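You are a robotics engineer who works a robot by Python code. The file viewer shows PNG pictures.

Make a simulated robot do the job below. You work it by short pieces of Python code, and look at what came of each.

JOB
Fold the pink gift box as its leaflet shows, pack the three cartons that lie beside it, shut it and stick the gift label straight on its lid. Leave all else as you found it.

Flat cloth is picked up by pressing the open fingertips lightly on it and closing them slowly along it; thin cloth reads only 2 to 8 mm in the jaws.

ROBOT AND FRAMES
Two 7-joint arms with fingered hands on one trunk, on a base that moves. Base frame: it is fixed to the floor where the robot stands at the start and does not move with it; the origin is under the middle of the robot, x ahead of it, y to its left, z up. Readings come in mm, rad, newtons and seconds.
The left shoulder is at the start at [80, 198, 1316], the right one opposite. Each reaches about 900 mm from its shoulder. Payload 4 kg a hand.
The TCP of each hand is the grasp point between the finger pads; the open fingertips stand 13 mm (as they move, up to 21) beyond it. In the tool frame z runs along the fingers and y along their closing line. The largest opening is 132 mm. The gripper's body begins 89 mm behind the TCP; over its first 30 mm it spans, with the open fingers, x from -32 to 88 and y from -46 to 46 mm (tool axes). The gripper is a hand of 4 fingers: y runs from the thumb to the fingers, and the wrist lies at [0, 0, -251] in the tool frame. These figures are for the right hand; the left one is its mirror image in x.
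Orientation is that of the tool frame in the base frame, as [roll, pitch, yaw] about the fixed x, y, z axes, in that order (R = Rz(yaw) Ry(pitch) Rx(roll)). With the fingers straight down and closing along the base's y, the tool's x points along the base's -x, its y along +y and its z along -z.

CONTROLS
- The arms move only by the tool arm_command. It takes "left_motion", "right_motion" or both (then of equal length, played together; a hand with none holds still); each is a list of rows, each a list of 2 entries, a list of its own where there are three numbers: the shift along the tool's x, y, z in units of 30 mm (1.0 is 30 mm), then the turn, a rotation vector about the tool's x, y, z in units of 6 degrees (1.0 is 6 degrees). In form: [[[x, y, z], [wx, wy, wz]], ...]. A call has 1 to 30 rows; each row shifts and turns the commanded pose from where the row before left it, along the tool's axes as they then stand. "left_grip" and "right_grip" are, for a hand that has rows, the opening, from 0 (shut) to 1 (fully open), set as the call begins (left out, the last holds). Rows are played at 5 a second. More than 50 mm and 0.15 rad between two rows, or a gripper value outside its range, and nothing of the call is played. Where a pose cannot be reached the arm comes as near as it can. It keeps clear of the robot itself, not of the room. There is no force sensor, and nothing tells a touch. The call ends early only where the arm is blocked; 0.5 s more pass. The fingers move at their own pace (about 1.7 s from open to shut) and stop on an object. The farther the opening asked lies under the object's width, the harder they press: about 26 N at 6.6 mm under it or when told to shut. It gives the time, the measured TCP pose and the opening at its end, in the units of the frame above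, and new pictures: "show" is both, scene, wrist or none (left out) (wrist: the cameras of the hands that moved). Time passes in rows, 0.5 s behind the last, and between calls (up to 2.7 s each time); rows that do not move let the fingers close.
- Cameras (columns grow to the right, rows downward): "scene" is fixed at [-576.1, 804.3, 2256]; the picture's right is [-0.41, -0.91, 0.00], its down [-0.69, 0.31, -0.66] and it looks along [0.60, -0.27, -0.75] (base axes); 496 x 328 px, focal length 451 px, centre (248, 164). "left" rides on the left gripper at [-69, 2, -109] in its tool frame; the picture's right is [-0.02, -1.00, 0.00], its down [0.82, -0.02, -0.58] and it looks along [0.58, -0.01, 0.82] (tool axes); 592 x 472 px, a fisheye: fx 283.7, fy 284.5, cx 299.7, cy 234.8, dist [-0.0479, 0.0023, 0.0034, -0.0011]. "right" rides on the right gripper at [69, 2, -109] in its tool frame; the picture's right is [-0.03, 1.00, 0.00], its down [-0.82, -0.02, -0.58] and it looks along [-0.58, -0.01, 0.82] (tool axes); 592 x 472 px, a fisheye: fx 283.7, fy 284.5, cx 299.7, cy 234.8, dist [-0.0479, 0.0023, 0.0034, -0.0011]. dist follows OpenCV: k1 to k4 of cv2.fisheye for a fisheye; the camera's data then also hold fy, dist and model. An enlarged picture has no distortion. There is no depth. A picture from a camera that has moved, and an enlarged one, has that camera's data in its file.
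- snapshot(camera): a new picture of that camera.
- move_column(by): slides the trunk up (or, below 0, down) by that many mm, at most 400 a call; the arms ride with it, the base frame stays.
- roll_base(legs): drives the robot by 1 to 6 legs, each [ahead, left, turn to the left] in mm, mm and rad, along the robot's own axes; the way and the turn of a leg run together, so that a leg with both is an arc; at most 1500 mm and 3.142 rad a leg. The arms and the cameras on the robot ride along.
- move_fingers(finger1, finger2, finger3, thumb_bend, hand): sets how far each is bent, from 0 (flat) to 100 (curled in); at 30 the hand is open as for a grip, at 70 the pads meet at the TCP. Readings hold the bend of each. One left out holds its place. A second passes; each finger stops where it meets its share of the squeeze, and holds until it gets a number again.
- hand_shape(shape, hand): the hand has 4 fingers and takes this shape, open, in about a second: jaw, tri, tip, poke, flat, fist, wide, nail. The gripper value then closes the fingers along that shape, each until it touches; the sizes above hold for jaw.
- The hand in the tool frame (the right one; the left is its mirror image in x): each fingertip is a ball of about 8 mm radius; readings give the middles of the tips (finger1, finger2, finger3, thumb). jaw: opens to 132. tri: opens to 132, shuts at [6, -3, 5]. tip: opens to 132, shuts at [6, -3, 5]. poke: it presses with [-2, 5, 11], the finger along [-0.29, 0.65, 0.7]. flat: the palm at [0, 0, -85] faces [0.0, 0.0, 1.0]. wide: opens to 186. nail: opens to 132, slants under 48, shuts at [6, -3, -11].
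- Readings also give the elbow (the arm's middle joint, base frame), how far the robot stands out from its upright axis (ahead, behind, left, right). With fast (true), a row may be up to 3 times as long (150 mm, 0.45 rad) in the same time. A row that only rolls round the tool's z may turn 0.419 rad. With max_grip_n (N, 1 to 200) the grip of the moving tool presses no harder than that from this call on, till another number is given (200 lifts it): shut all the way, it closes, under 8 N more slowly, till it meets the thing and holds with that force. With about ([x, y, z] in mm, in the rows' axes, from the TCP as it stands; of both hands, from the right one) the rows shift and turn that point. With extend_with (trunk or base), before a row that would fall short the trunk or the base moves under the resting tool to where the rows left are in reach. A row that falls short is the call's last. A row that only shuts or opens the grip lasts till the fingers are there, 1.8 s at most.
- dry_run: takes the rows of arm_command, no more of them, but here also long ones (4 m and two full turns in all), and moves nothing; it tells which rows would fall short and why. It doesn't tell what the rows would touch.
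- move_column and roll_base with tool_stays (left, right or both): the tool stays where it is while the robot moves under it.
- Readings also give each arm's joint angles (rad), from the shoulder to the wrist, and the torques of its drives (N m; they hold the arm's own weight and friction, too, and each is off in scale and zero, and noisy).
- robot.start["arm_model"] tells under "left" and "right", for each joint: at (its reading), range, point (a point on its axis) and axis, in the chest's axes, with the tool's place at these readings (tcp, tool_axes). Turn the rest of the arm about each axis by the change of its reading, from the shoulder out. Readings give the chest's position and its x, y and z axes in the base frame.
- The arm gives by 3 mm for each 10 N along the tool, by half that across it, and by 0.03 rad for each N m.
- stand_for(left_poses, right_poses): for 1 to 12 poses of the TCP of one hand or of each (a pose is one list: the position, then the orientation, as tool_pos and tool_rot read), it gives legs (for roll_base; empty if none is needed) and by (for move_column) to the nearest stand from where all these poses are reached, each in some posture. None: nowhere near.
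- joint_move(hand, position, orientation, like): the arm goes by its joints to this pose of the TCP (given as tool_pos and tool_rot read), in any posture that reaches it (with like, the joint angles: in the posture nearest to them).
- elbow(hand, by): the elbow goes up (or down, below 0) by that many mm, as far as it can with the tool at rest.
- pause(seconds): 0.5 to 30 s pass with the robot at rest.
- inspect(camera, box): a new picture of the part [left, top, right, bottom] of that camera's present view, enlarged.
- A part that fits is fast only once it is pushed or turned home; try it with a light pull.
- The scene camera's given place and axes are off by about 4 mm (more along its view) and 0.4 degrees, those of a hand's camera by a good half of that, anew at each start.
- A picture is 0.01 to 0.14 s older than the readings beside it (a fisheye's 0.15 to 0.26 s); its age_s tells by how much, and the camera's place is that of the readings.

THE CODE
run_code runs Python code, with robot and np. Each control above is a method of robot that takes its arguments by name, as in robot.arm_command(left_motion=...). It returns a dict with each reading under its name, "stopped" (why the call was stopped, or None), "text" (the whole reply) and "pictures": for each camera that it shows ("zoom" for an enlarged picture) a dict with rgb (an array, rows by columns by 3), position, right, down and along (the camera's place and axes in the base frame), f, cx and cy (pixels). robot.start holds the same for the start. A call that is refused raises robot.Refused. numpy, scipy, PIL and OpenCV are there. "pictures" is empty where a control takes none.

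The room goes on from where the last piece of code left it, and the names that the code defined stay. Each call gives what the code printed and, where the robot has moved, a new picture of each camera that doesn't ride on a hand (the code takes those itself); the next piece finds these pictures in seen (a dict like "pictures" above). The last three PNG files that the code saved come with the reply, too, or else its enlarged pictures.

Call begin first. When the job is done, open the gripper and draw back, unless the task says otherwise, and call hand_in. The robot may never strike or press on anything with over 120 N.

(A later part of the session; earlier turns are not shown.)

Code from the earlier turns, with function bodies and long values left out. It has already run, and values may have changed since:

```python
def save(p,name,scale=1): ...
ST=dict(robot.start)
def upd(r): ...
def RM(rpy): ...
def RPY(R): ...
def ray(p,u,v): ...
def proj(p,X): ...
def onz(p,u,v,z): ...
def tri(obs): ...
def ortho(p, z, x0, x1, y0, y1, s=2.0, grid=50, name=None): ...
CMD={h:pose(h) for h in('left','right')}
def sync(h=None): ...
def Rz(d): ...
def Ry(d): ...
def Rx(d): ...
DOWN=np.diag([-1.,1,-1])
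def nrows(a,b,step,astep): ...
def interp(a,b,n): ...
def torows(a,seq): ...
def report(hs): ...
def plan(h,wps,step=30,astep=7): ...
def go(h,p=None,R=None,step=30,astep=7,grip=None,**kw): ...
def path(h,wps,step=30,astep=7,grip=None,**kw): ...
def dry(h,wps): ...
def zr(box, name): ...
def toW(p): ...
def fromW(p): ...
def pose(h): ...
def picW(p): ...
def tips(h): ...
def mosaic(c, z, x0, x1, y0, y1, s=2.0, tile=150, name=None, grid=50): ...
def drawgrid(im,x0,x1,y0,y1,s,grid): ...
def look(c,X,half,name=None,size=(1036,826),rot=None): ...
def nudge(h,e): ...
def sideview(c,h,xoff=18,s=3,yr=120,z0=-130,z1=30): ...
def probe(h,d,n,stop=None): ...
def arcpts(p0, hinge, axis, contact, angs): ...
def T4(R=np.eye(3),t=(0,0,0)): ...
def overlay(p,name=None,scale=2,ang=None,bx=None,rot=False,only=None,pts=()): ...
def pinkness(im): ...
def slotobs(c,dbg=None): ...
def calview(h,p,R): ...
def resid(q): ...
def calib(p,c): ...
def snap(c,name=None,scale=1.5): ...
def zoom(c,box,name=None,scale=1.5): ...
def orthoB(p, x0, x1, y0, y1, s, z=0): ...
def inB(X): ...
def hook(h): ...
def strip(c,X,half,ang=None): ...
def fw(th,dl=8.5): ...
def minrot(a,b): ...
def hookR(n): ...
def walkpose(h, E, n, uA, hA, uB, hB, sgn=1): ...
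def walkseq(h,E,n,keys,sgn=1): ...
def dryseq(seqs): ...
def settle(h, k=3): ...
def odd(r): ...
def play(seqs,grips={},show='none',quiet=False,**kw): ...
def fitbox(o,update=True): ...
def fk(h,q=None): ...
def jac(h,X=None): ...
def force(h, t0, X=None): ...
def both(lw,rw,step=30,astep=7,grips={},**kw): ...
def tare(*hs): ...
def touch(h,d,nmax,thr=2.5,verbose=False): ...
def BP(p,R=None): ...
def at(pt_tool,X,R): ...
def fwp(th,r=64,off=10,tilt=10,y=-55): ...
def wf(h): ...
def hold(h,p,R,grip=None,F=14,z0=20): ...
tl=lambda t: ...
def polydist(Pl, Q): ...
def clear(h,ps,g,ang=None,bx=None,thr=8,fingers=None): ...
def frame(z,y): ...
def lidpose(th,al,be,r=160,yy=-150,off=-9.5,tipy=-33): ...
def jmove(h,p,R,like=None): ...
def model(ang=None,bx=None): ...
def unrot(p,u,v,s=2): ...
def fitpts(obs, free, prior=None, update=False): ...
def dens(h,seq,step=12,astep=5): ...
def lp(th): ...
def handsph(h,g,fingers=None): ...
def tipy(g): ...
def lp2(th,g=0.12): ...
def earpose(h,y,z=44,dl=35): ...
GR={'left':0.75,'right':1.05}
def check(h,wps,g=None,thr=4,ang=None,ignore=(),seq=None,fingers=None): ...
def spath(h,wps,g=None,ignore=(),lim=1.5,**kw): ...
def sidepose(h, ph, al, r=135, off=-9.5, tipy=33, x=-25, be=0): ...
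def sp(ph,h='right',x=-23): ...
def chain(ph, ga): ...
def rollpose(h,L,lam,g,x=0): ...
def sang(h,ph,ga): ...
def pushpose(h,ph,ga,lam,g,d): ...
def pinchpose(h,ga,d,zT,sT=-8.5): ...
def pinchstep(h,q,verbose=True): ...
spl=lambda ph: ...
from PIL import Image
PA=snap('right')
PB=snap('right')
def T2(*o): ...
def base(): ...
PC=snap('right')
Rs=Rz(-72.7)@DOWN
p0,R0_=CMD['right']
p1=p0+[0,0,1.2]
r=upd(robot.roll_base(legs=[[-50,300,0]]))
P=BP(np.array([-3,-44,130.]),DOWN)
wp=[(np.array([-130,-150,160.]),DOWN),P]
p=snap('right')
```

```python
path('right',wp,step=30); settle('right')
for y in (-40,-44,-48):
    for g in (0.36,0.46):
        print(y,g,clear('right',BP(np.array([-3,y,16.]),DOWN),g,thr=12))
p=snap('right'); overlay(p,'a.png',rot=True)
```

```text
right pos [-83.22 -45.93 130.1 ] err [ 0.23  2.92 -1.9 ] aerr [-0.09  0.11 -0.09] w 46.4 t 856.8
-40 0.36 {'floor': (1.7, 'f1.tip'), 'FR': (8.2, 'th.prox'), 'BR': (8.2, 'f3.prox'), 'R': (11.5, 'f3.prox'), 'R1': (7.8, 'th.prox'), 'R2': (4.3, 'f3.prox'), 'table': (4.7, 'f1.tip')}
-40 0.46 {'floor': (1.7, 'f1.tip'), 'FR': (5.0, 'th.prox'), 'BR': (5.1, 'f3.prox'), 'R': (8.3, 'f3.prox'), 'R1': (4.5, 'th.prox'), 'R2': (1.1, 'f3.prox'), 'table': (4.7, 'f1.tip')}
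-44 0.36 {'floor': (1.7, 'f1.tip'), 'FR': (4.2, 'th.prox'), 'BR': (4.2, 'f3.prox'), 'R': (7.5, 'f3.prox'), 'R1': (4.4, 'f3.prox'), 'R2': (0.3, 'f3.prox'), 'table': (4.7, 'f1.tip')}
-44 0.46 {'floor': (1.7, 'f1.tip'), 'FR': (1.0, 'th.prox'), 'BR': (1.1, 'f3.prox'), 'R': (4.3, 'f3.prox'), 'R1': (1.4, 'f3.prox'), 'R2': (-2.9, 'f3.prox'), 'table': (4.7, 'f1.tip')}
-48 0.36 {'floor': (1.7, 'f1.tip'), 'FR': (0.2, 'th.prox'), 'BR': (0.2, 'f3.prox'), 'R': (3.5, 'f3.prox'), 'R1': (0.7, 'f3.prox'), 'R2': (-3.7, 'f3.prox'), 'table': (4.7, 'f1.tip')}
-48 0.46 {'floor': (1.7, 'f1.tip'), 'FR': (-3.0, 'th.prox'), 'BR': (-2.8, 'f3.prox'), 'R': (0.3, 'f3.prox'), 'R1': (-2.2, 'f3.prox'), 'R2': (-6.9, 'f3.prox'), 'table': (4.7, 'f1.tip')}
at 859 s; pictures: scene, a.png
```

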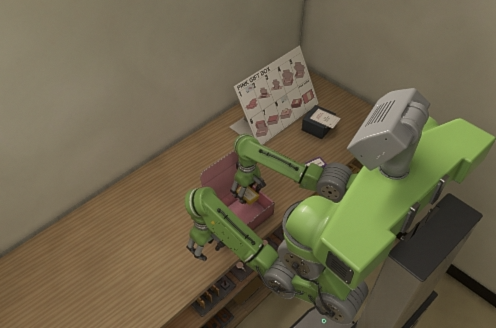

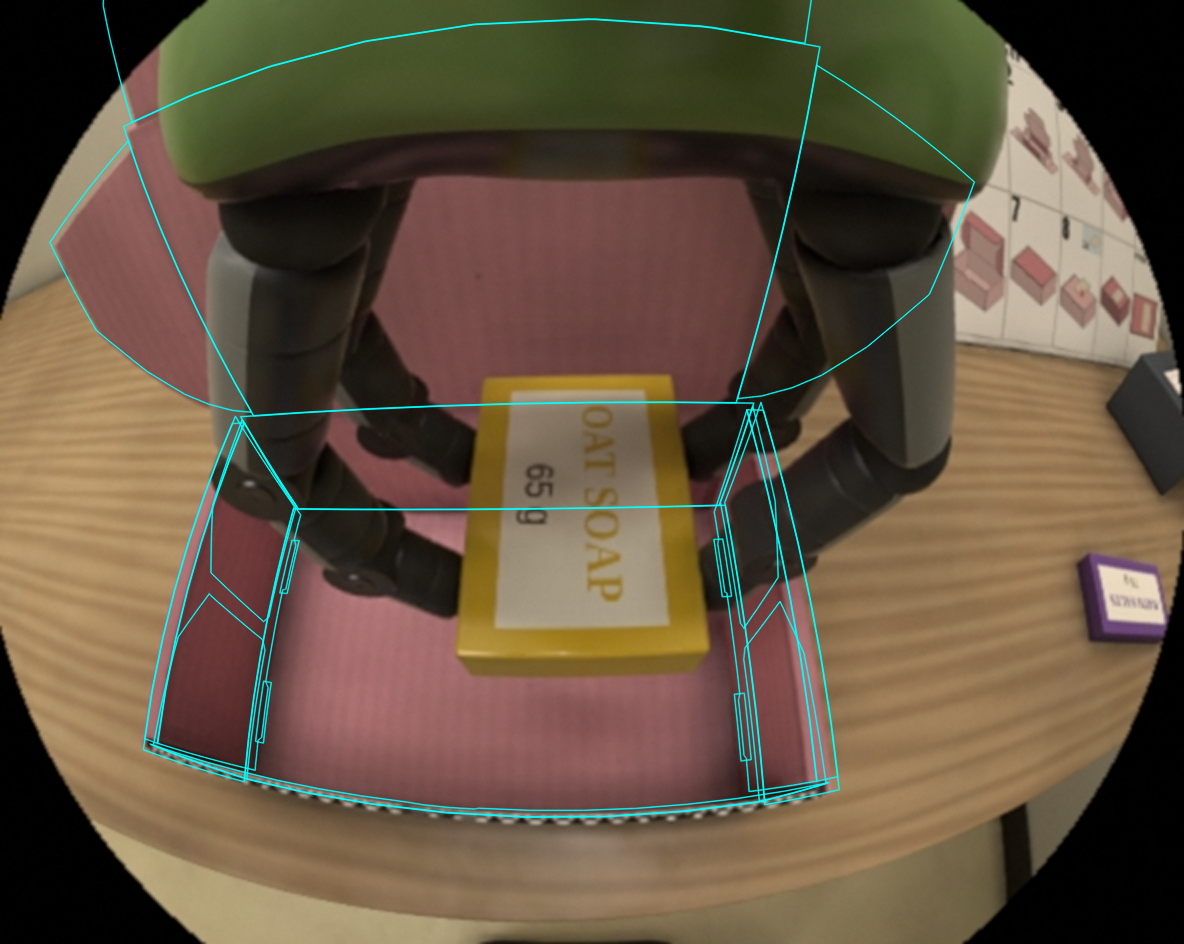

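```python
def put(h,xy,R,zg,gopen,zup=125):
    P=BP(np.array([xy[0],xy[1],100.]),R); go(h,*P,quiet=True)
    P=BP(np.array([xy[0],xy[1],zg+12.]),R); go(h,*P,step=15,quiet=True); settle(h)
    P=BP(np.array([xy[0],xy[1],zg+3.]),R); go(h,*P,step=5,quiet=True)
    tare(h); touch(h,np.array([0,0,-1.]),5,thr=2.0)
put('right',(-3,-36),DOWN,16,0.46)
p=snap('right'); overlay(p,'a.png',rot=True)
```

```text
right NO touch cmd [-83.61 -40.85  16.  ] pos [-84.73 -40.33  18.5 ] f [-1.41 -0.2   1.97]
at 866 s; pictures: scene, a.png
```

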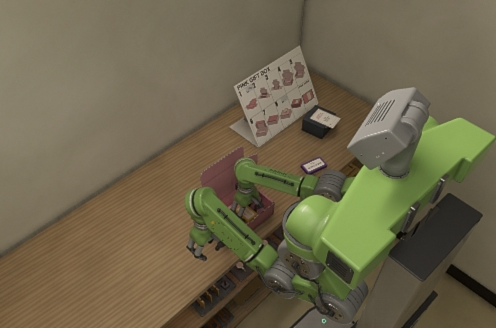

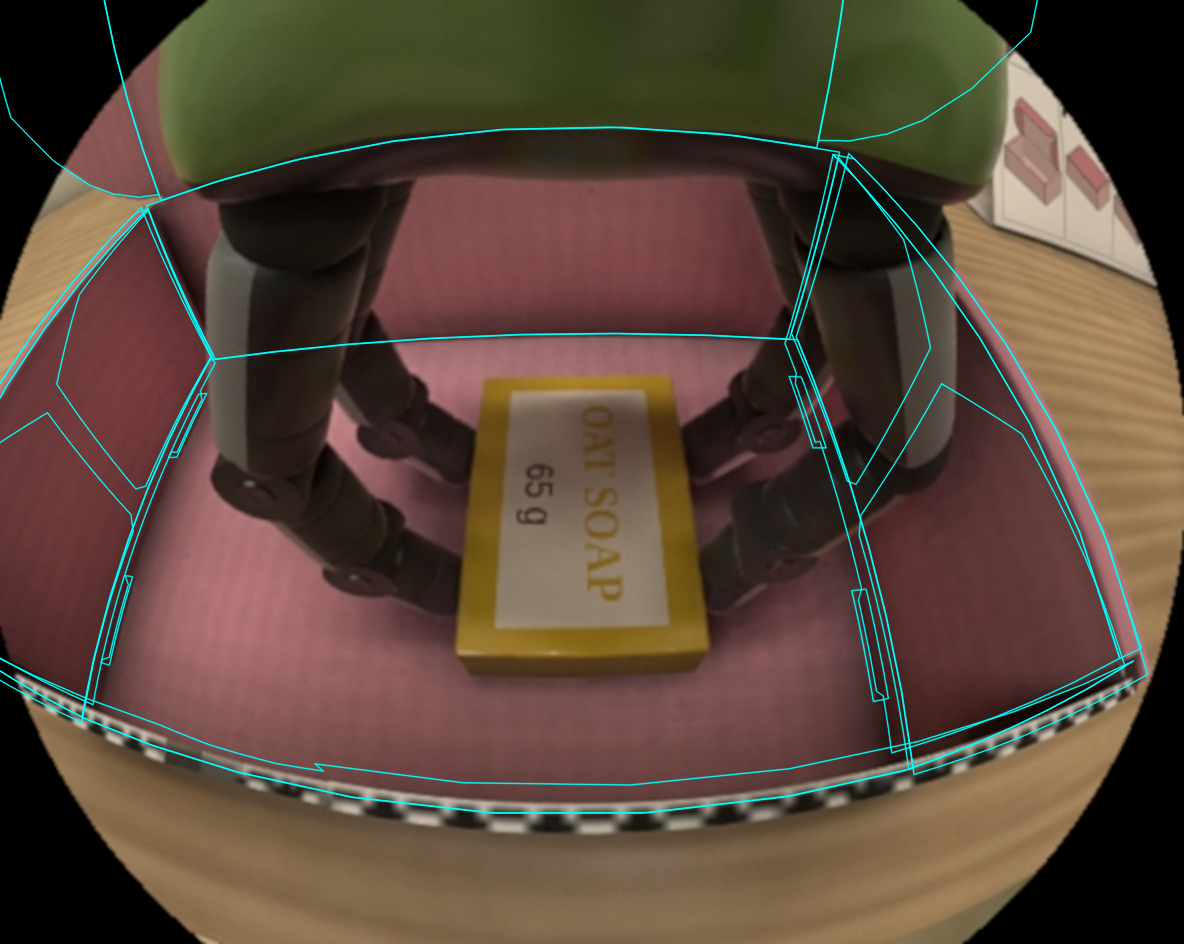

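```python
p0,R0_=CMD['right']
play({'right':[(p0+[0,0,2.5],R0_)]*4},grips={'right':0.46}); GR['right']=0.46
go('right',p0+[0,0,115],R0_,step=20)
p=snap('right'); overlay(p,'a.png',rot=True)
wp=[(np.array([-130,-150,160.]),DOWN),(np.array([-140,-330,170.]),Rz(-30)@DOWN),(np.array([-150,-450,160.]),Rz(-66)@DOWN)]
print(check('right',wp)); path('right',wp)
r=upd(robot.roll_base(legs=[[40,-300,0]])); print(r['stopped'],base(),ST['stands out']); sync(); report(['left','right'])
Rc=Rz(-66)@DOWN
print(dry('right',[(np.array([-104,-758,100.]),Rc),(np.array([-104,-758,16.]),Rc)]))
```

```text
right pos [-84.24 -39.12  19.9 ] err [-0.64  1.73  1.4 ] aerr [ 0.15 -0.11  0.43] w 59.8 t 867.3
right pos [-84.89 -40.17 129.6 ] err [-1.28  0.68 -1.4 ] aerr [ 0.15 -0.11  0.43] w 60.3 t 868.9
{}
right pos [-147.77 -448.86  159.1 ] err [ 2.23  1.14 -0.9 ] aerr [-0.06 -0.    0.14] w 60.3 t 873.5
None (array([-574.8, -342.4]), np.float64(0.58)) [540.0, 275.0, 332.0, 472.0]
left pos [-163.78  -71.53  199.8 ] err [0. 0. 0.] aerr [0. 0. 0.] w 37.3 t 876.3
right pos [-102.77 -753.32  158.8 ] err [0. 0. 0.] aerr [0. 0. 0.] w 60.3 t 876.3
every row is in reach
right fingertips at the last pose, as now bent (base frame): [[560.0, -264.0, 812.0], [584.0, -291.0, 813.0], [527.0, -341.0, 813.0], [503.0, -314.0, 813.0]]
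at 876 s; pictures: scene, a.png
```

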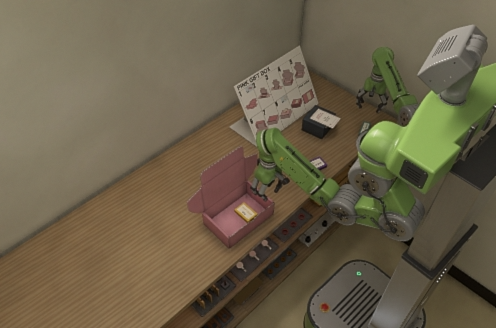

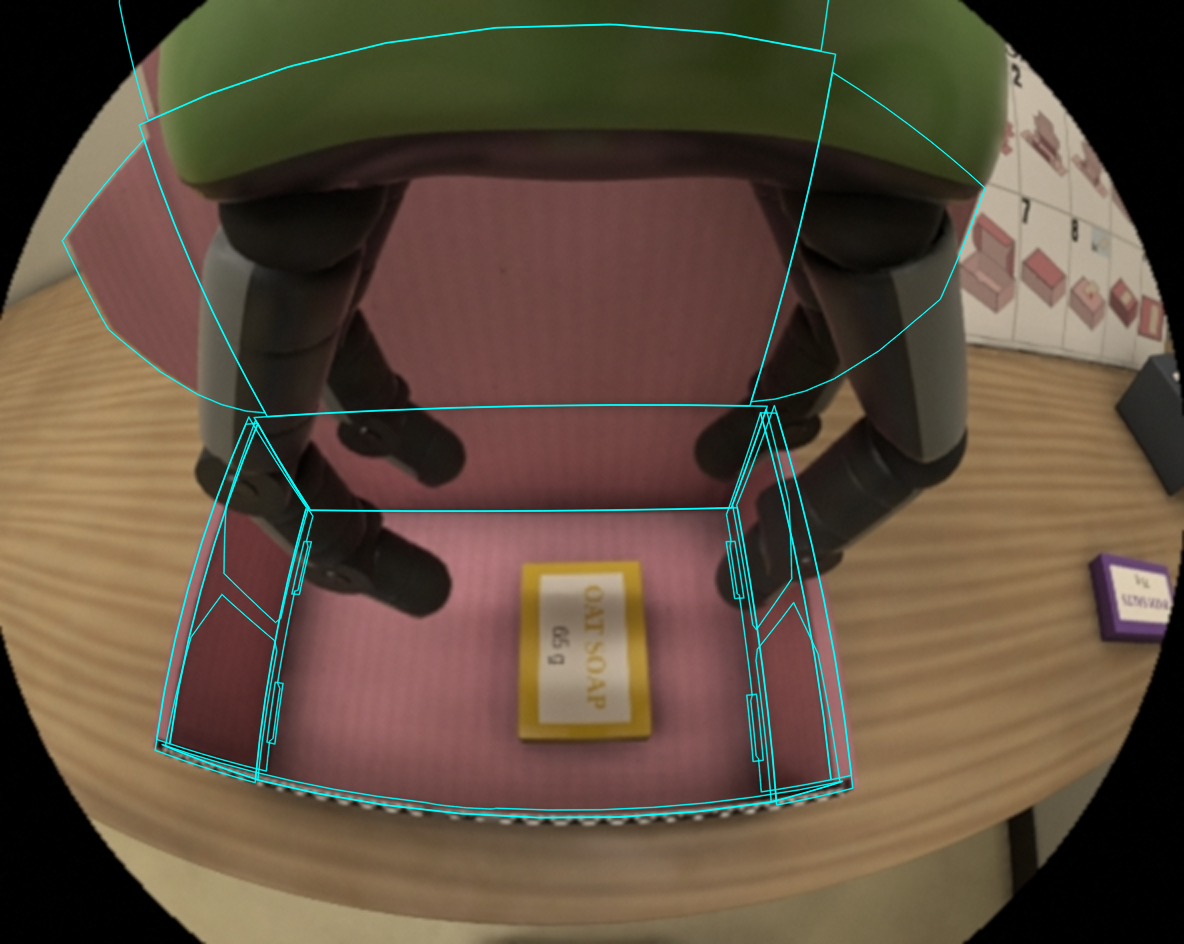

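```python
go('right',np.array([-104,-758,70.]),Rc,grip=0.42); GR['right']=0.42; settle('right')
p=snap('right'); PD=p
ortho(p,17,-170,-40,-830,-690,s=6,grid=10,name='b.png')
Image.fromarray(p['rgb']).rotate(180).resize((1184,944)).save('a.png')
```

```text
right pos [-105.44 -755.84   69.9 ] err [-1.44  2.16 -0.1 ] aerr [-0.07 -0.13  0.08] w 55.3 t 877.3
at 879 s; pictures: scene, b.png, a.png
```

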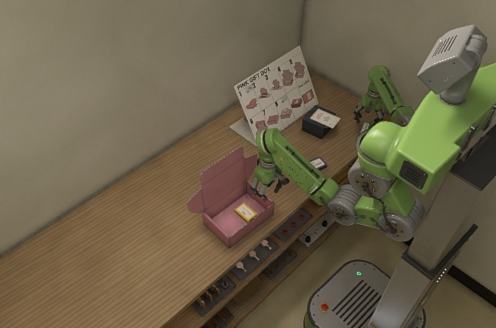

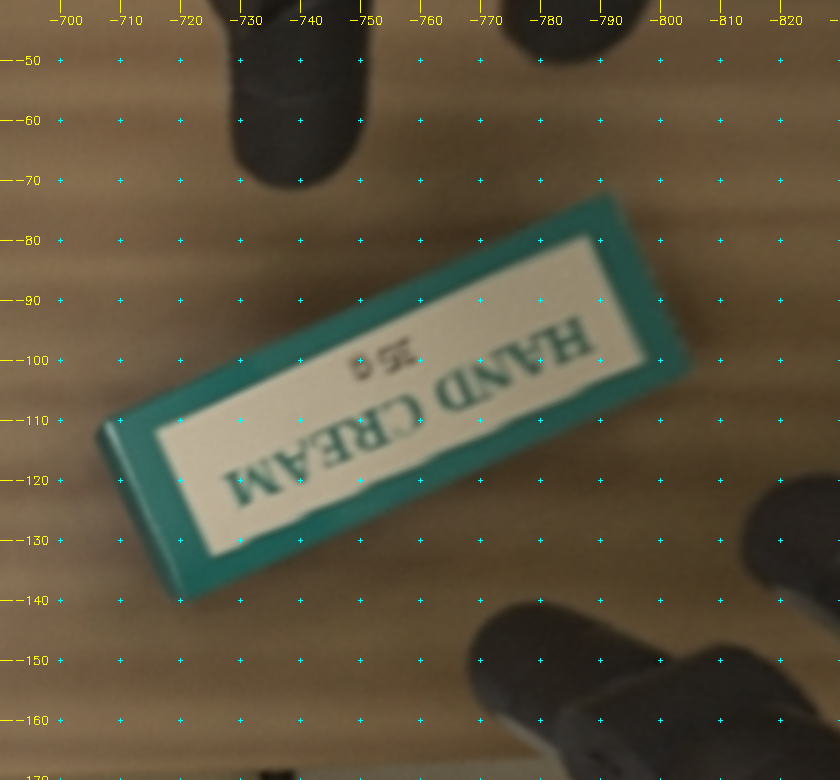

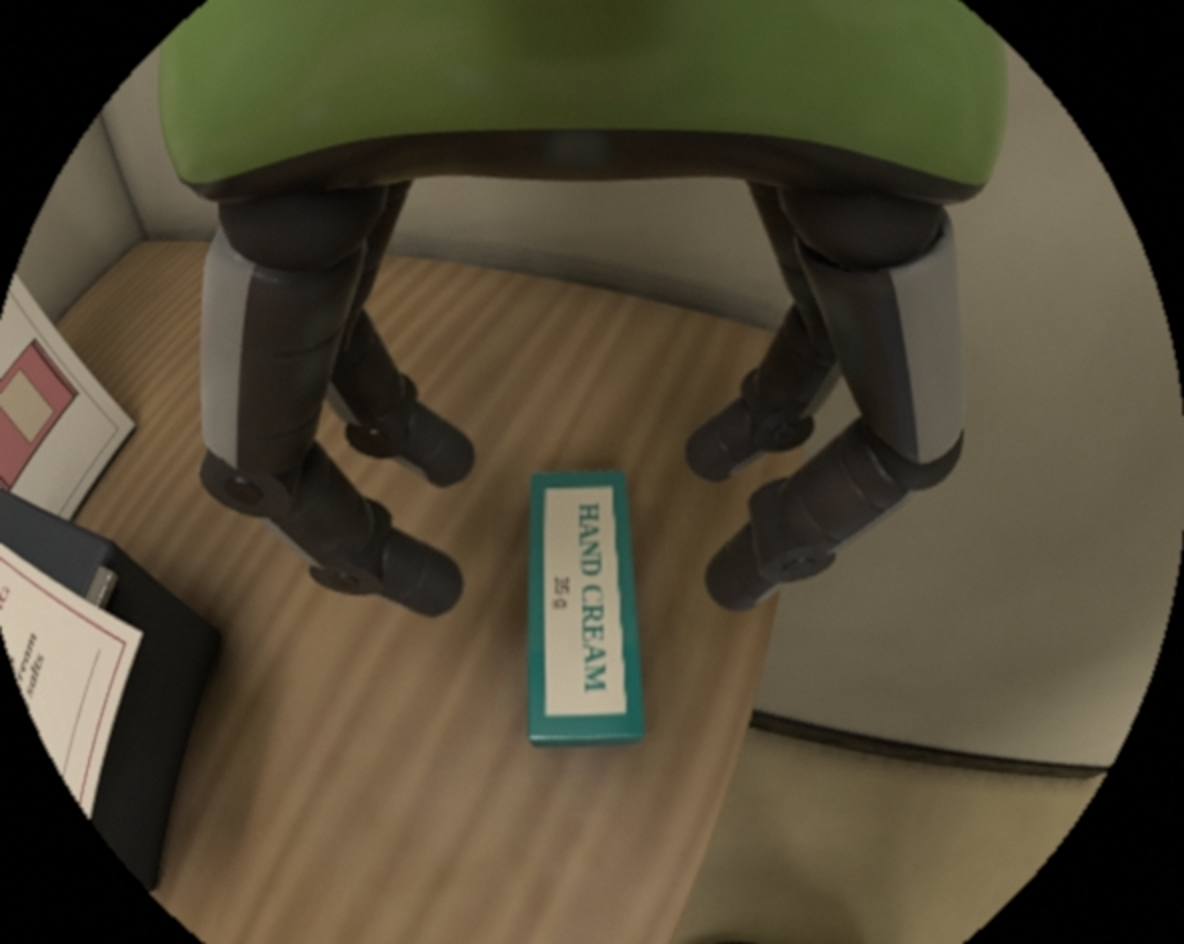

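```python
Rc=Rz(-65.7)@DOWN
go('right',np.array([-105.7,-756.5,26.]),Rc,step=15); settle('right')
go('right',np.array([-105.7,-756.5,16.]),Rc,step=5)
p0,R0_=CMD['right']
play({'right':[(p0,R0_)]*8},grips={'right':0.08},max_grip_n=12); GR['right']=0.22
go('right',p0+[0,0,30],R0_,step=8)
p=snap('right'); Image.fromarray(p['rgb']).rotate(180).resize((1184,944)).save('a.png')
```

```text
right pos [-107.28 -757.05   26.3 ] err [-1.58 -0.55  0.3 ] aerr [0.17 0.18 0.12] w 55.4 t 880.4
right pos [-107.3  -755.78   14.5 ] err [-1.6   0.72 -1.5 ] aerr [ 0.01  0.11 -0.22] w 55.4 t 883.5
right pos [-107.08 -755.75   14.5 ] err [-1.38  0.75 -1.5 ] aerr [ 0.01  0.11 -0.22] w 29.6 t 885.8
right pos [-106.21 -756.65   44.9 ] err [-0.51 -0.15 -1.1 ] aerr [-0.17 -0.04 -0.16] w 29.6 t 887.0
at 887 s; pictures: scene, a.png
```

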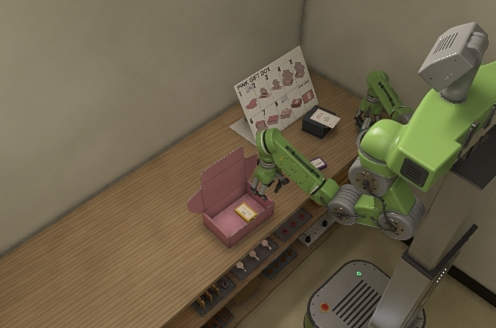

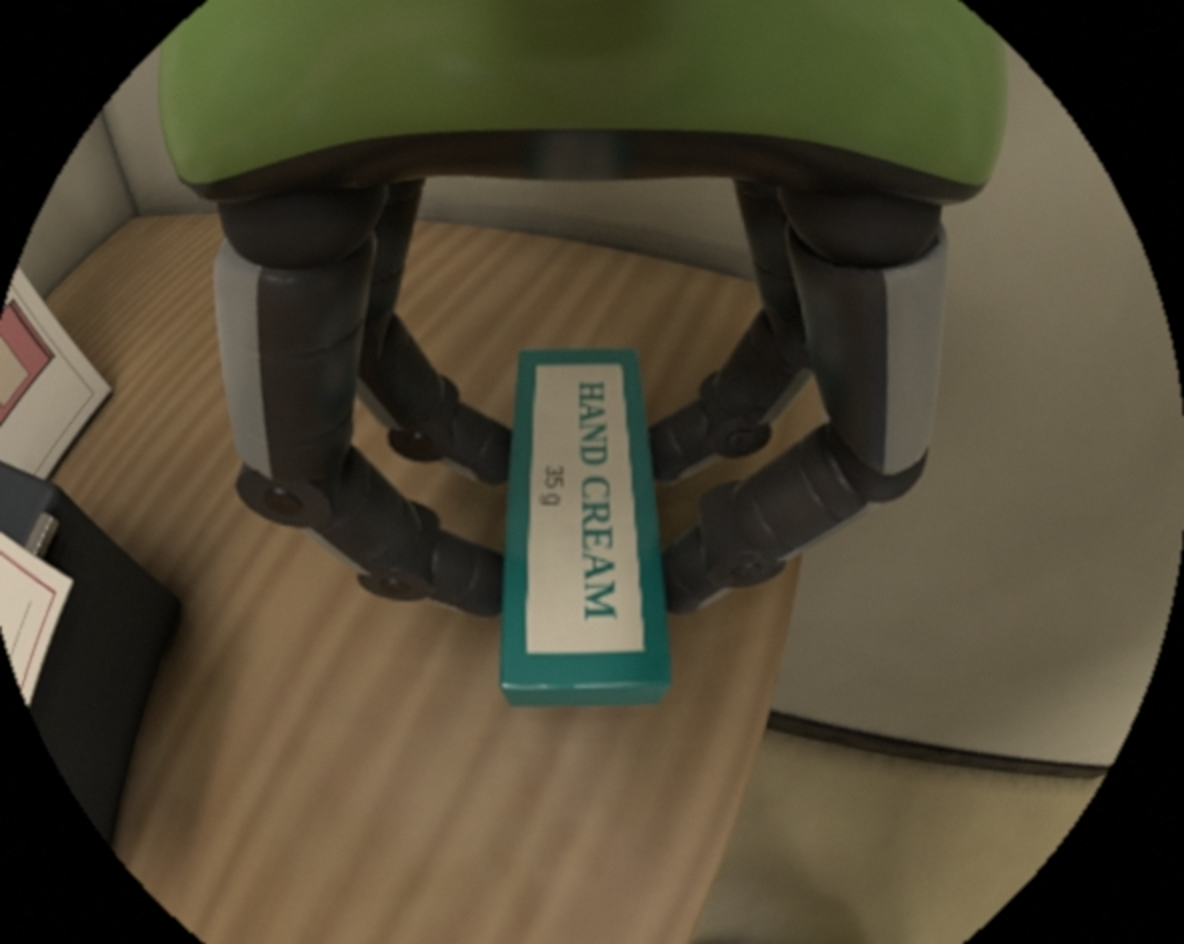

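```python
path('right',[(np.array([-106,-756,150.]),R0_),(np.array([-110,-620,160.]),Rz(20)@DOWN)],step=25)
r=upd(robot.roll_base(legs=[[-40,330,-0.009]])); print(r['stopped'],base()); sync(); report(['left','right'])
R90=Rz(90)@DOWN
for x in (0,6,10,14):
    for g in (0.22,0.33):
        print(x,g,clear('right',BP(np.array([x,41,16.]),R90),g,thr=12))
P=BP(np.array([4,41,130.]),R90)
wp=[(np.array([-140,-150,160.]),R90),P]
print(check('right',wp),dry('right',wp+[BP(np.array([8,41,16.]),R90)]))
```

```text
right pos [-110.33 -619.2   160.3 ] err [-0.33  0.8   0.3 ] aerr [-0.29  0.02 -0.02] w 29.6 t 891.0
None (array([-616.7,  -13.7]), np.float64(0.58))
left pos [-204.76  258.27  199.3 ] err [0. 0. 0.] aerr [0. 0. 0.] w 37.3 t 893.9
right pos [-153.02 -289.18  160.7 ] err [0. 0. 0.] aerr [0. 0. 0.] w 29.5 t 893.9
0 0.22 {'floor': (1.7, 'f1.tip'), 'table': (4.7, 'f1.tip')}
0 0.33 {'floor': (1.7, 'f1.tip'), 'F': (9.6, 'f1.prox'), 'B': (11.9, 'f3.prox'), 'table': (4.7, 'f1.tip')}
6 0.22 {'floor': (1.7, 'f1.tip'), 'B': (9.6, 'f3.prox'), 'T': (10.6, 'wrist'), 'table': (4.7, 'f1.tip')}
6 0.33 {'floor': (1.7, 'f1.tip'), 'B': (5.9, 'f3.prox'), 'lid': (9.4, 'f3.prox'), 'T': (10.6, 'wrist'), 'table': (4.7, 'f1.tip')}
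10 0.22 {'floor': (1.7, 'f1.tip'), 'B': (5.6, 'f3.prox'), 'lid': (9.5, 'f3.prox'), 'T': (6.6, 'wrist'), 'table': (4.7, 'f1.tip')}
10 0.33 {'floor': (1.7, 'f1.tip'), 'B': (1.9, 'f3.prox'), 'lid': (6.0, 'f3.prox'), 'T': (6.6, 'wrist'), 'table': (4.7, 'f1.tip')}
14 0.22 {'floor': (1.7, 'f1.tip'), 'B': (1.6, 'f3.prox'), 'lid': (5.8, 'f3.prox'), 'T': (2.6, 'wrist'), 'table': (4.7, 'f1.tip')}
14 0.33 {'floor': (1.7, 'f1.tip'), 'B': (-2.1, 'f3.prox'), 'lid': (2.3, 'f3.prox'), 'T': (2.6, 'wrist'), 'table': (4.7, 'f1.tip')}
{} every row is in reach
right fingertips at the last pose, as now bent (base frame): [[323.0, 439.0, 812.0], [311.0, 473.0, 812.0], [353.0, 487.0, 812.0], [365.0, 452.0, 812.0]]
at 894 s; pictures: scene
```

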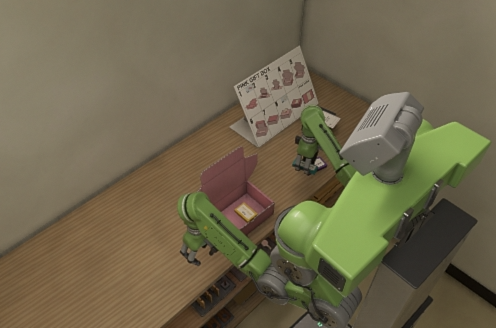

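```python
path('right',wp); settle('right')
p=snap('right'); overlay(p,'a.png',rot=True)
put('right',(6,41),R90,15,0.33)
p=snap('right'); overlay(p,'b.png',rot=True)
```

```text
right pos [-74.23  33.38 131.8 ] err [ 3.86 -2.88 -0.2 ] aerr [ 0.   -0.09  0.21] w 29.5 t 898.5
right NO touch cmd [-76.09  36.31  15.  ] pos [-75.57  37.15  16.6 ] f [-0.82  0.12  1.93]
at 908 s; pictures: scene, a.png, b.png
```

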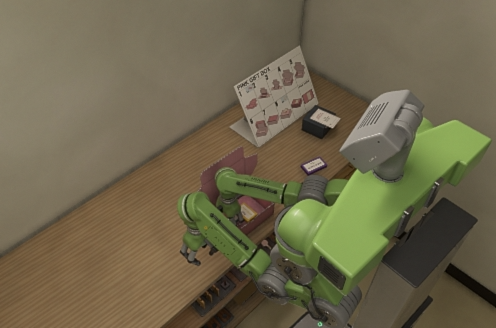

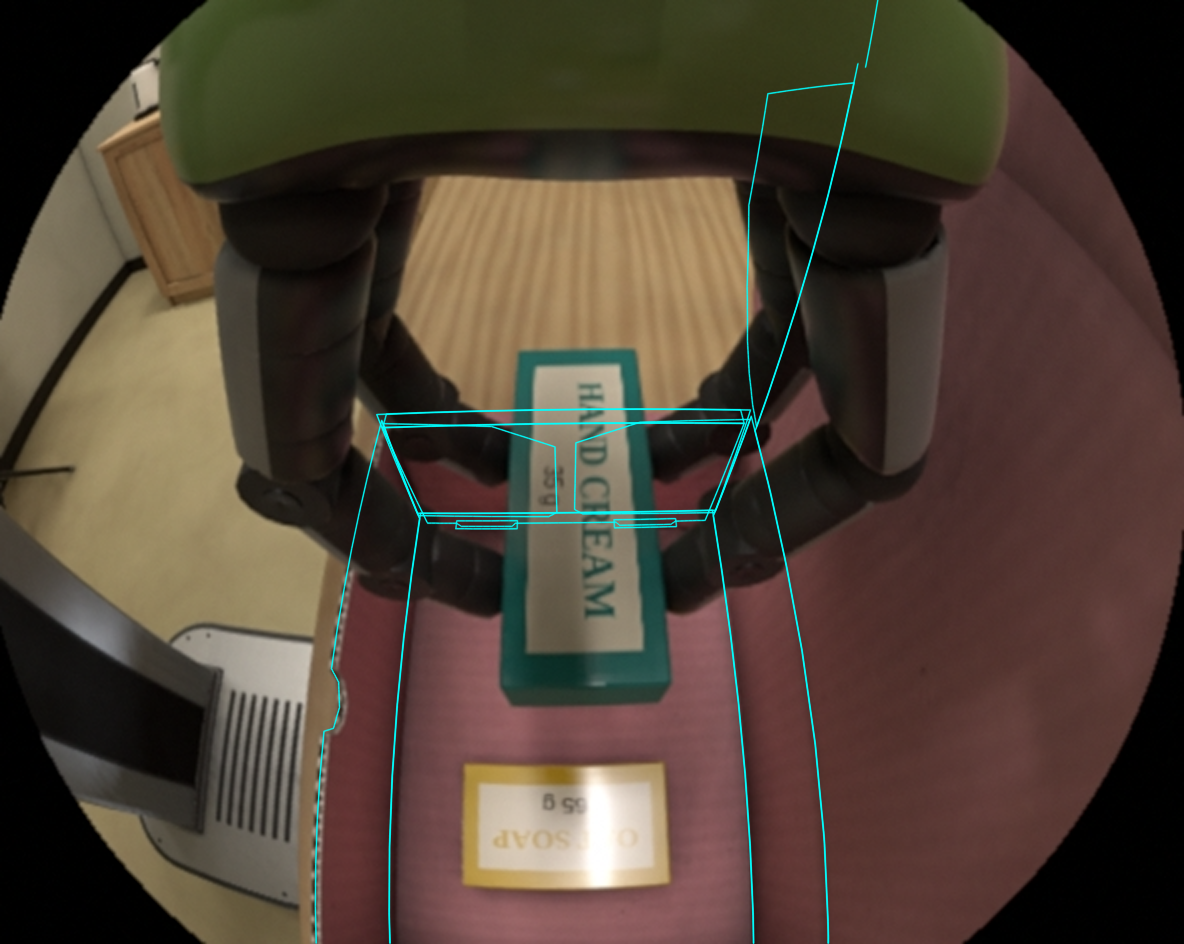

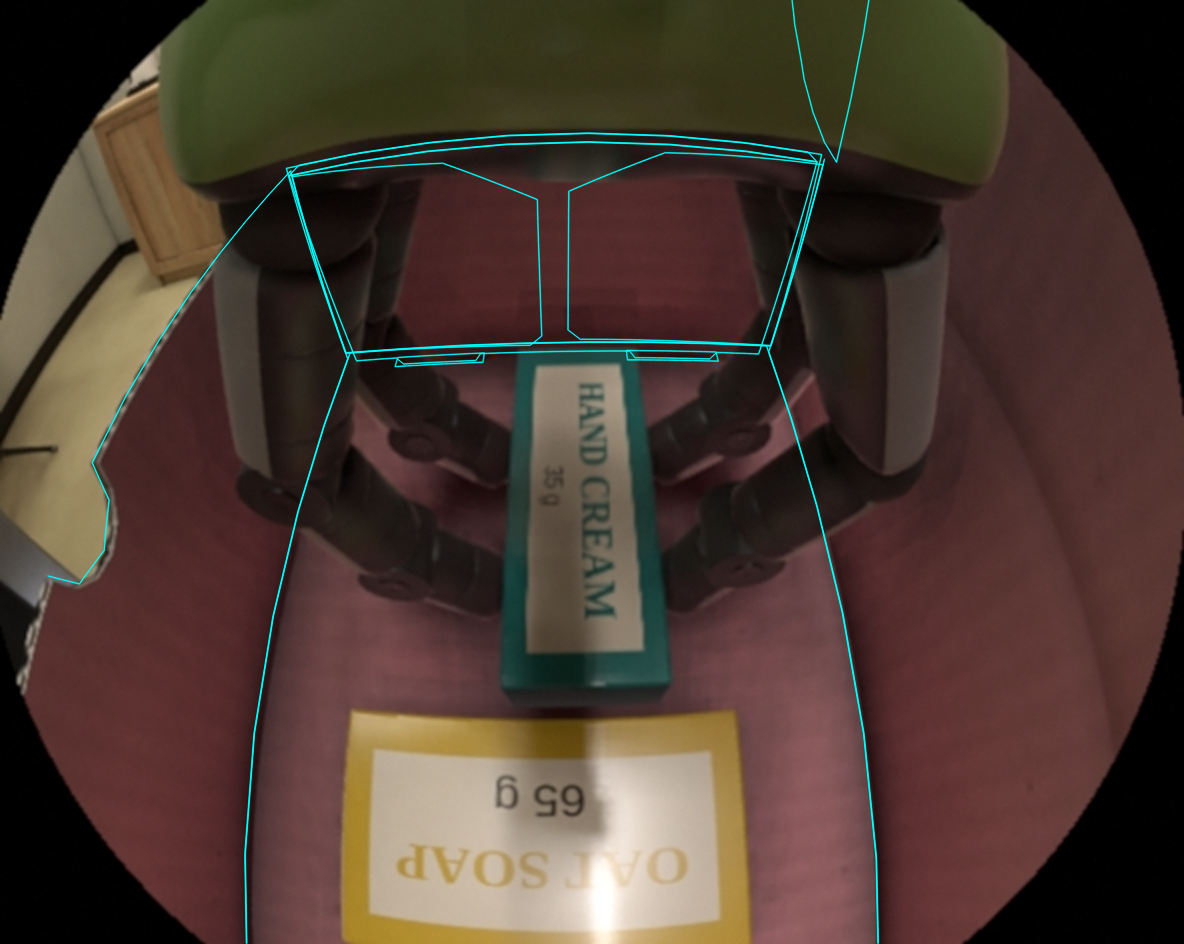

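```python
p0,R0_=CMD['right']
play({'right':[(p0+[0,0,2.5],R0_)]*4},grips={'right':0.33}); GR['right']=0.33
go('right',p0+[0,0,105],R0_,step=20)
go('right',*BP(np.array([-38,40,115.]),DOWN),grip=0.22); GR['right']=0.22; settle('right')
Rt=Ry(-3)@DOWN
print(Rt[:,2])
wp=[BP(np.array([-38,40,19.]),DOWN),BP(np.array([-10,40,19.]),Rt),BP(np.array([11,40,19.]),Rt)]
print(check('right',wp,thr=8),dry('right',wp))
p=snap('right'); overlay(p,'a.png',rot=True)
ortho(p,19,-170,10,-120,110,s=5,grid=20,name='b.png')
```

```text
right pos [-76.24  35.69  17.8 ] err [-0.15 -0.62  0.3 ] aerr [-0.12  0.03  0.04] w 42.0 t 909.4
right pos [-76.9   38.93 122.2 ] err [-0.81  2.62  2.2 ] aerr [-0.12  0.03  0.04] w 42.3 t 910.9
right pos [-121.28   34.32  121.  ] err [-1.22 -0.14  4.  ] aerr [-0.26  0.05  0.2 ] w 29.3 t 913.9
[ 0.05  0.   -1.  ]
{'F': (6.0, 'f1.prox', 7), 'floor': (3.8, 'f1.tip', 11), 'table': (6.8, 'f1.tip', 11)} every row is in reach
right fingertips at the last pose, as now bent (base frame): [[316.0, 479.0, 815.0], [351.0, 490.0, 815.0], [365.0, 447.0, 816.0], [329.0, 435.0, 814.0]]
at 916 s; pictures: scene, a.png, b.png
```

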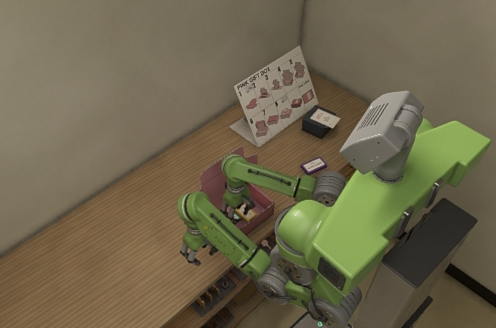

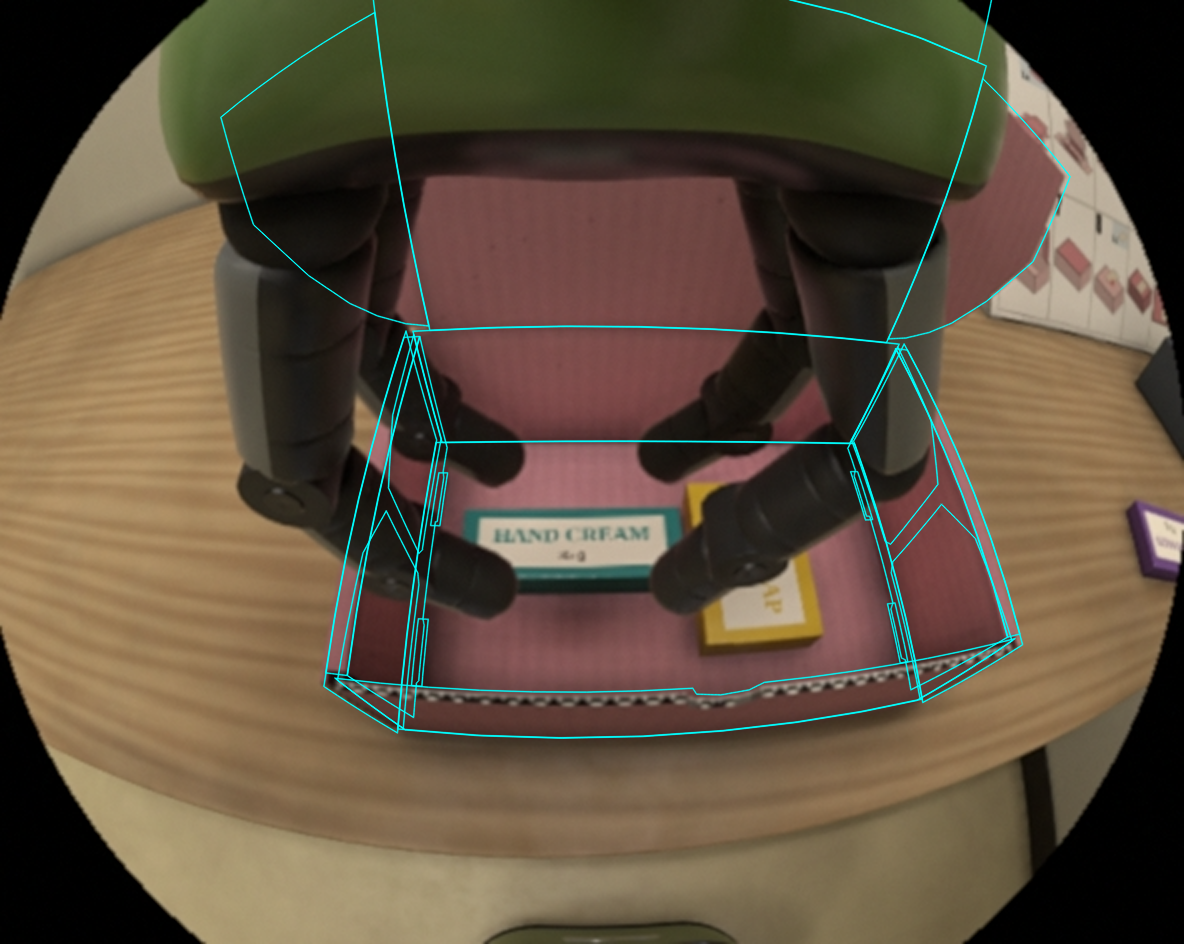

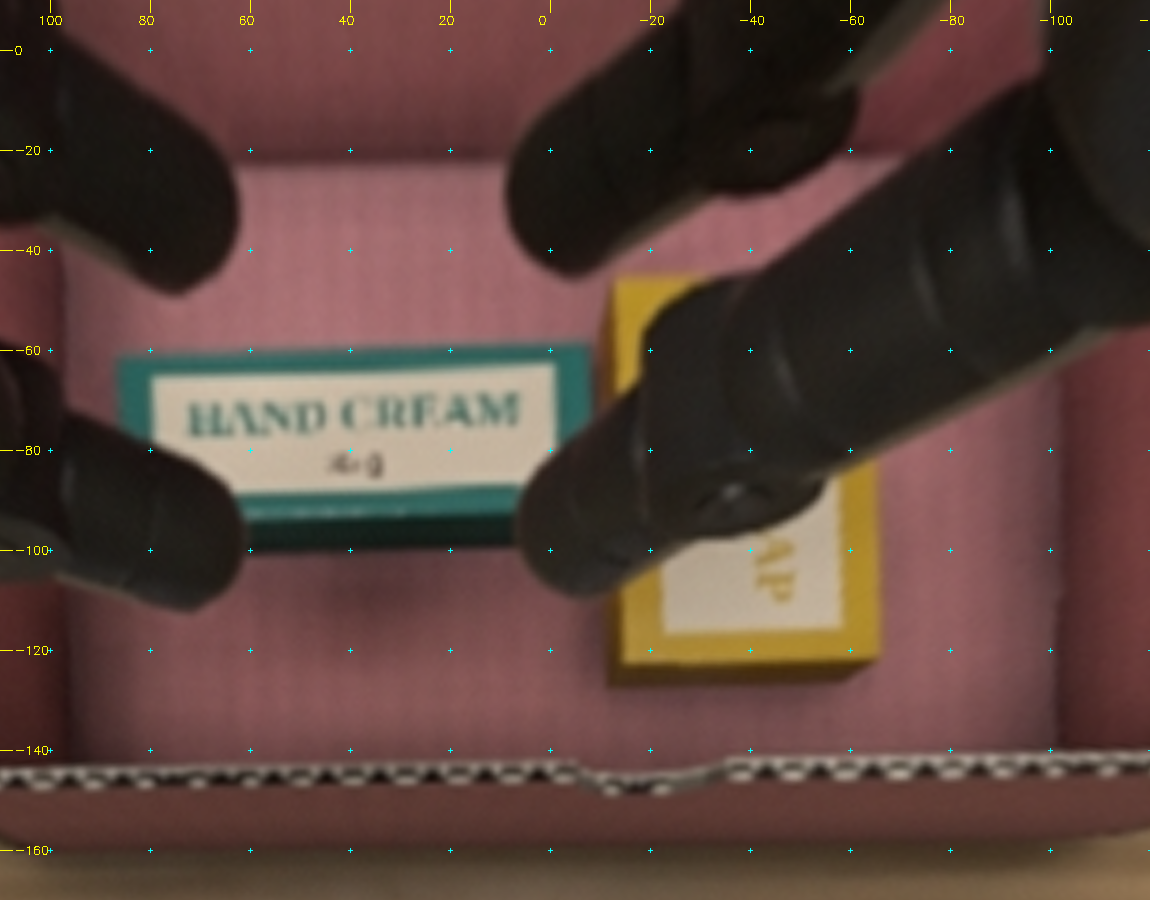

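```python
go('right',*BP(np.array([-40.5,42,45.]),DOWN),step=20,quiet=True); settle('right')
go('right',*BP(np.array([-40.5,42,17.5]),DOWN),step=8)
path('right',[BP(np.array([-10,42,17.5]),Rt),BP(np.array([12,42,17.5]),Rt)],step=8)
p=snap('right'); overlay(p,'a.png',rot=True)
path('right',[BP(np.array([2,42,22]),Rt),BP(np.array([-10,42,125]),DOWN)],step=20)
p=snap('right'); overlay(p,'b.png',rot=True)
```

```text
right pos [-124.19   36.06   19.1 ] err [-1.6  -0.35 -0.4 ] aerr [-0.15  0.05 -0.03] w 29.3 t 921.3
right pos [-72.91  38.63  19.6 ] err [-2.8   1.21  0.1 ] aerr [0.09 0.19 0.03] w 29.3 t 923.0
right pos [-93.45  36.23 127.2 ] err [-1.35 -0.77  0.2 ] aerr [-0.15 -0.06  0.08] w 29.3 t 925.0
at 925 s; pictures: scene, a.png, b.png
```

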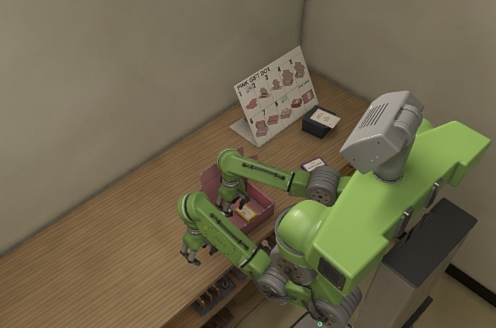

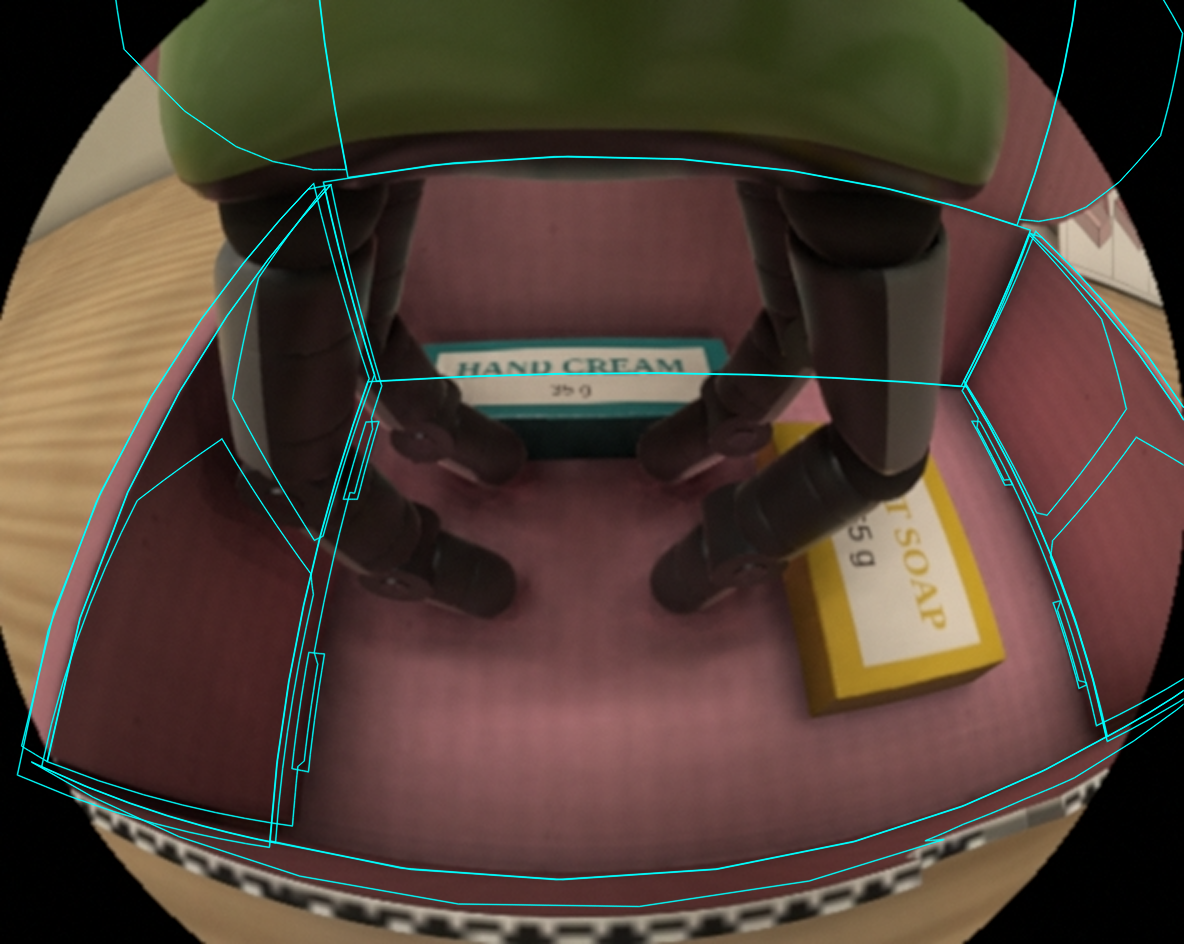

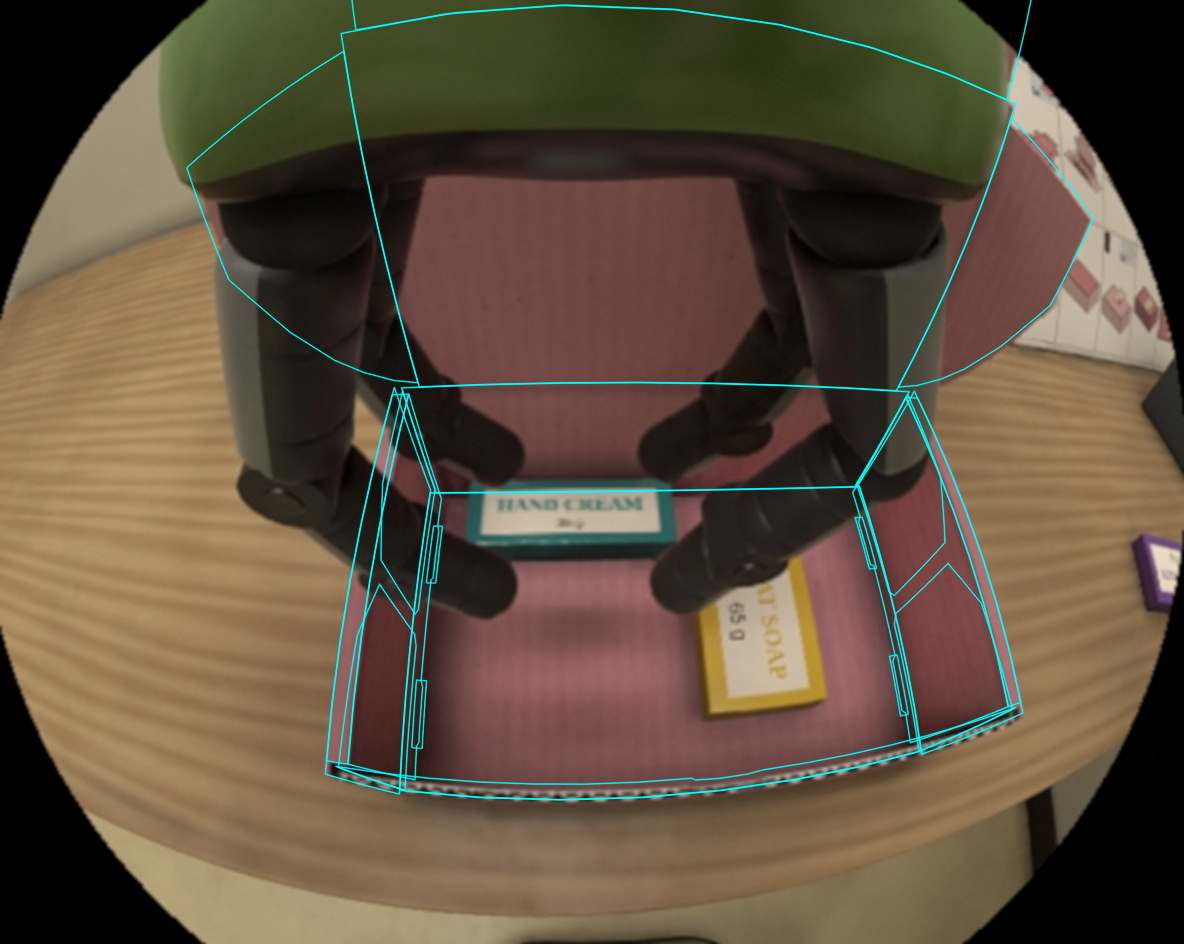

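```python
Rt=Ry(-4)@DOWN
wp=[BP(np.array([0,42,17.5]),Rt),BP(np.array([17.5,42,17.5]),Rt)]
print(check('right',wp,thr=6))
go('right',*wp[0],step=20,quiet=True); go('right',*wp[1],step=5)
print(inB(pose('right')[0]))
path('right',[BP(np.array([2,42,22]),Rt),BP(np.array([-10,42,125]),DOWN)],step=20)
p=snap('right'); ortho(p,19,-170,10,-120,110,s=5,grid=20,name='a.png')
Rb=Rz(77.5)@DOWN
wp=[(np.array([-130,-150,150.]),Rz(40)@DOWN),(np.array([-97,-422,90.]),Rb)]
print(check('right',wp,g=0.6),dry('right',wp))
path('right',wp,grip=0.58); GR['right']=0.58; settle('right')
p=snap('right'); PE=p
ortho(p,14,-160,-30,-500,-350,s=6,grid=10,name='b.png')
ortho(PA,14,-160,-30,-500,-350,s=6,grid=10,name='c.png')
```

```text
{'floor': (2.0, 'f1.tip', 8), 'table': (5.0, 'f1.tip', 8)}
right pos [-66.12  35.89  18.9 ] err [-1.51 -1.64 -0.6 ] aerr [0.09 0.05 0.15] w 29.4 t 927.8
[-148.1    29.81   20.9 ]
right pos [-94.52  35.83 126.4 ] err [-2.42 -1.17 -0.6 ] aerr [ 0.1  -0.28  0.08] w 29.4 t 929.7
{} every row is in reach
right fingertips at the last pose, as now bent (base frame): [[430.0, -2.0, 885.0], [427.0, 34.0, 884.0], [471.0, 38.0, 885.0], [475.0, 1.0, 885.0]]
right pos [ -98.23 -421.98   90.8 ] err [-1.23  0.02  0.8 ] aerr [-0.09  0.11 -0.17] w 75.8 t 934.3
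at 937 s; pictures: scene, a.png, b.png, c.png
```

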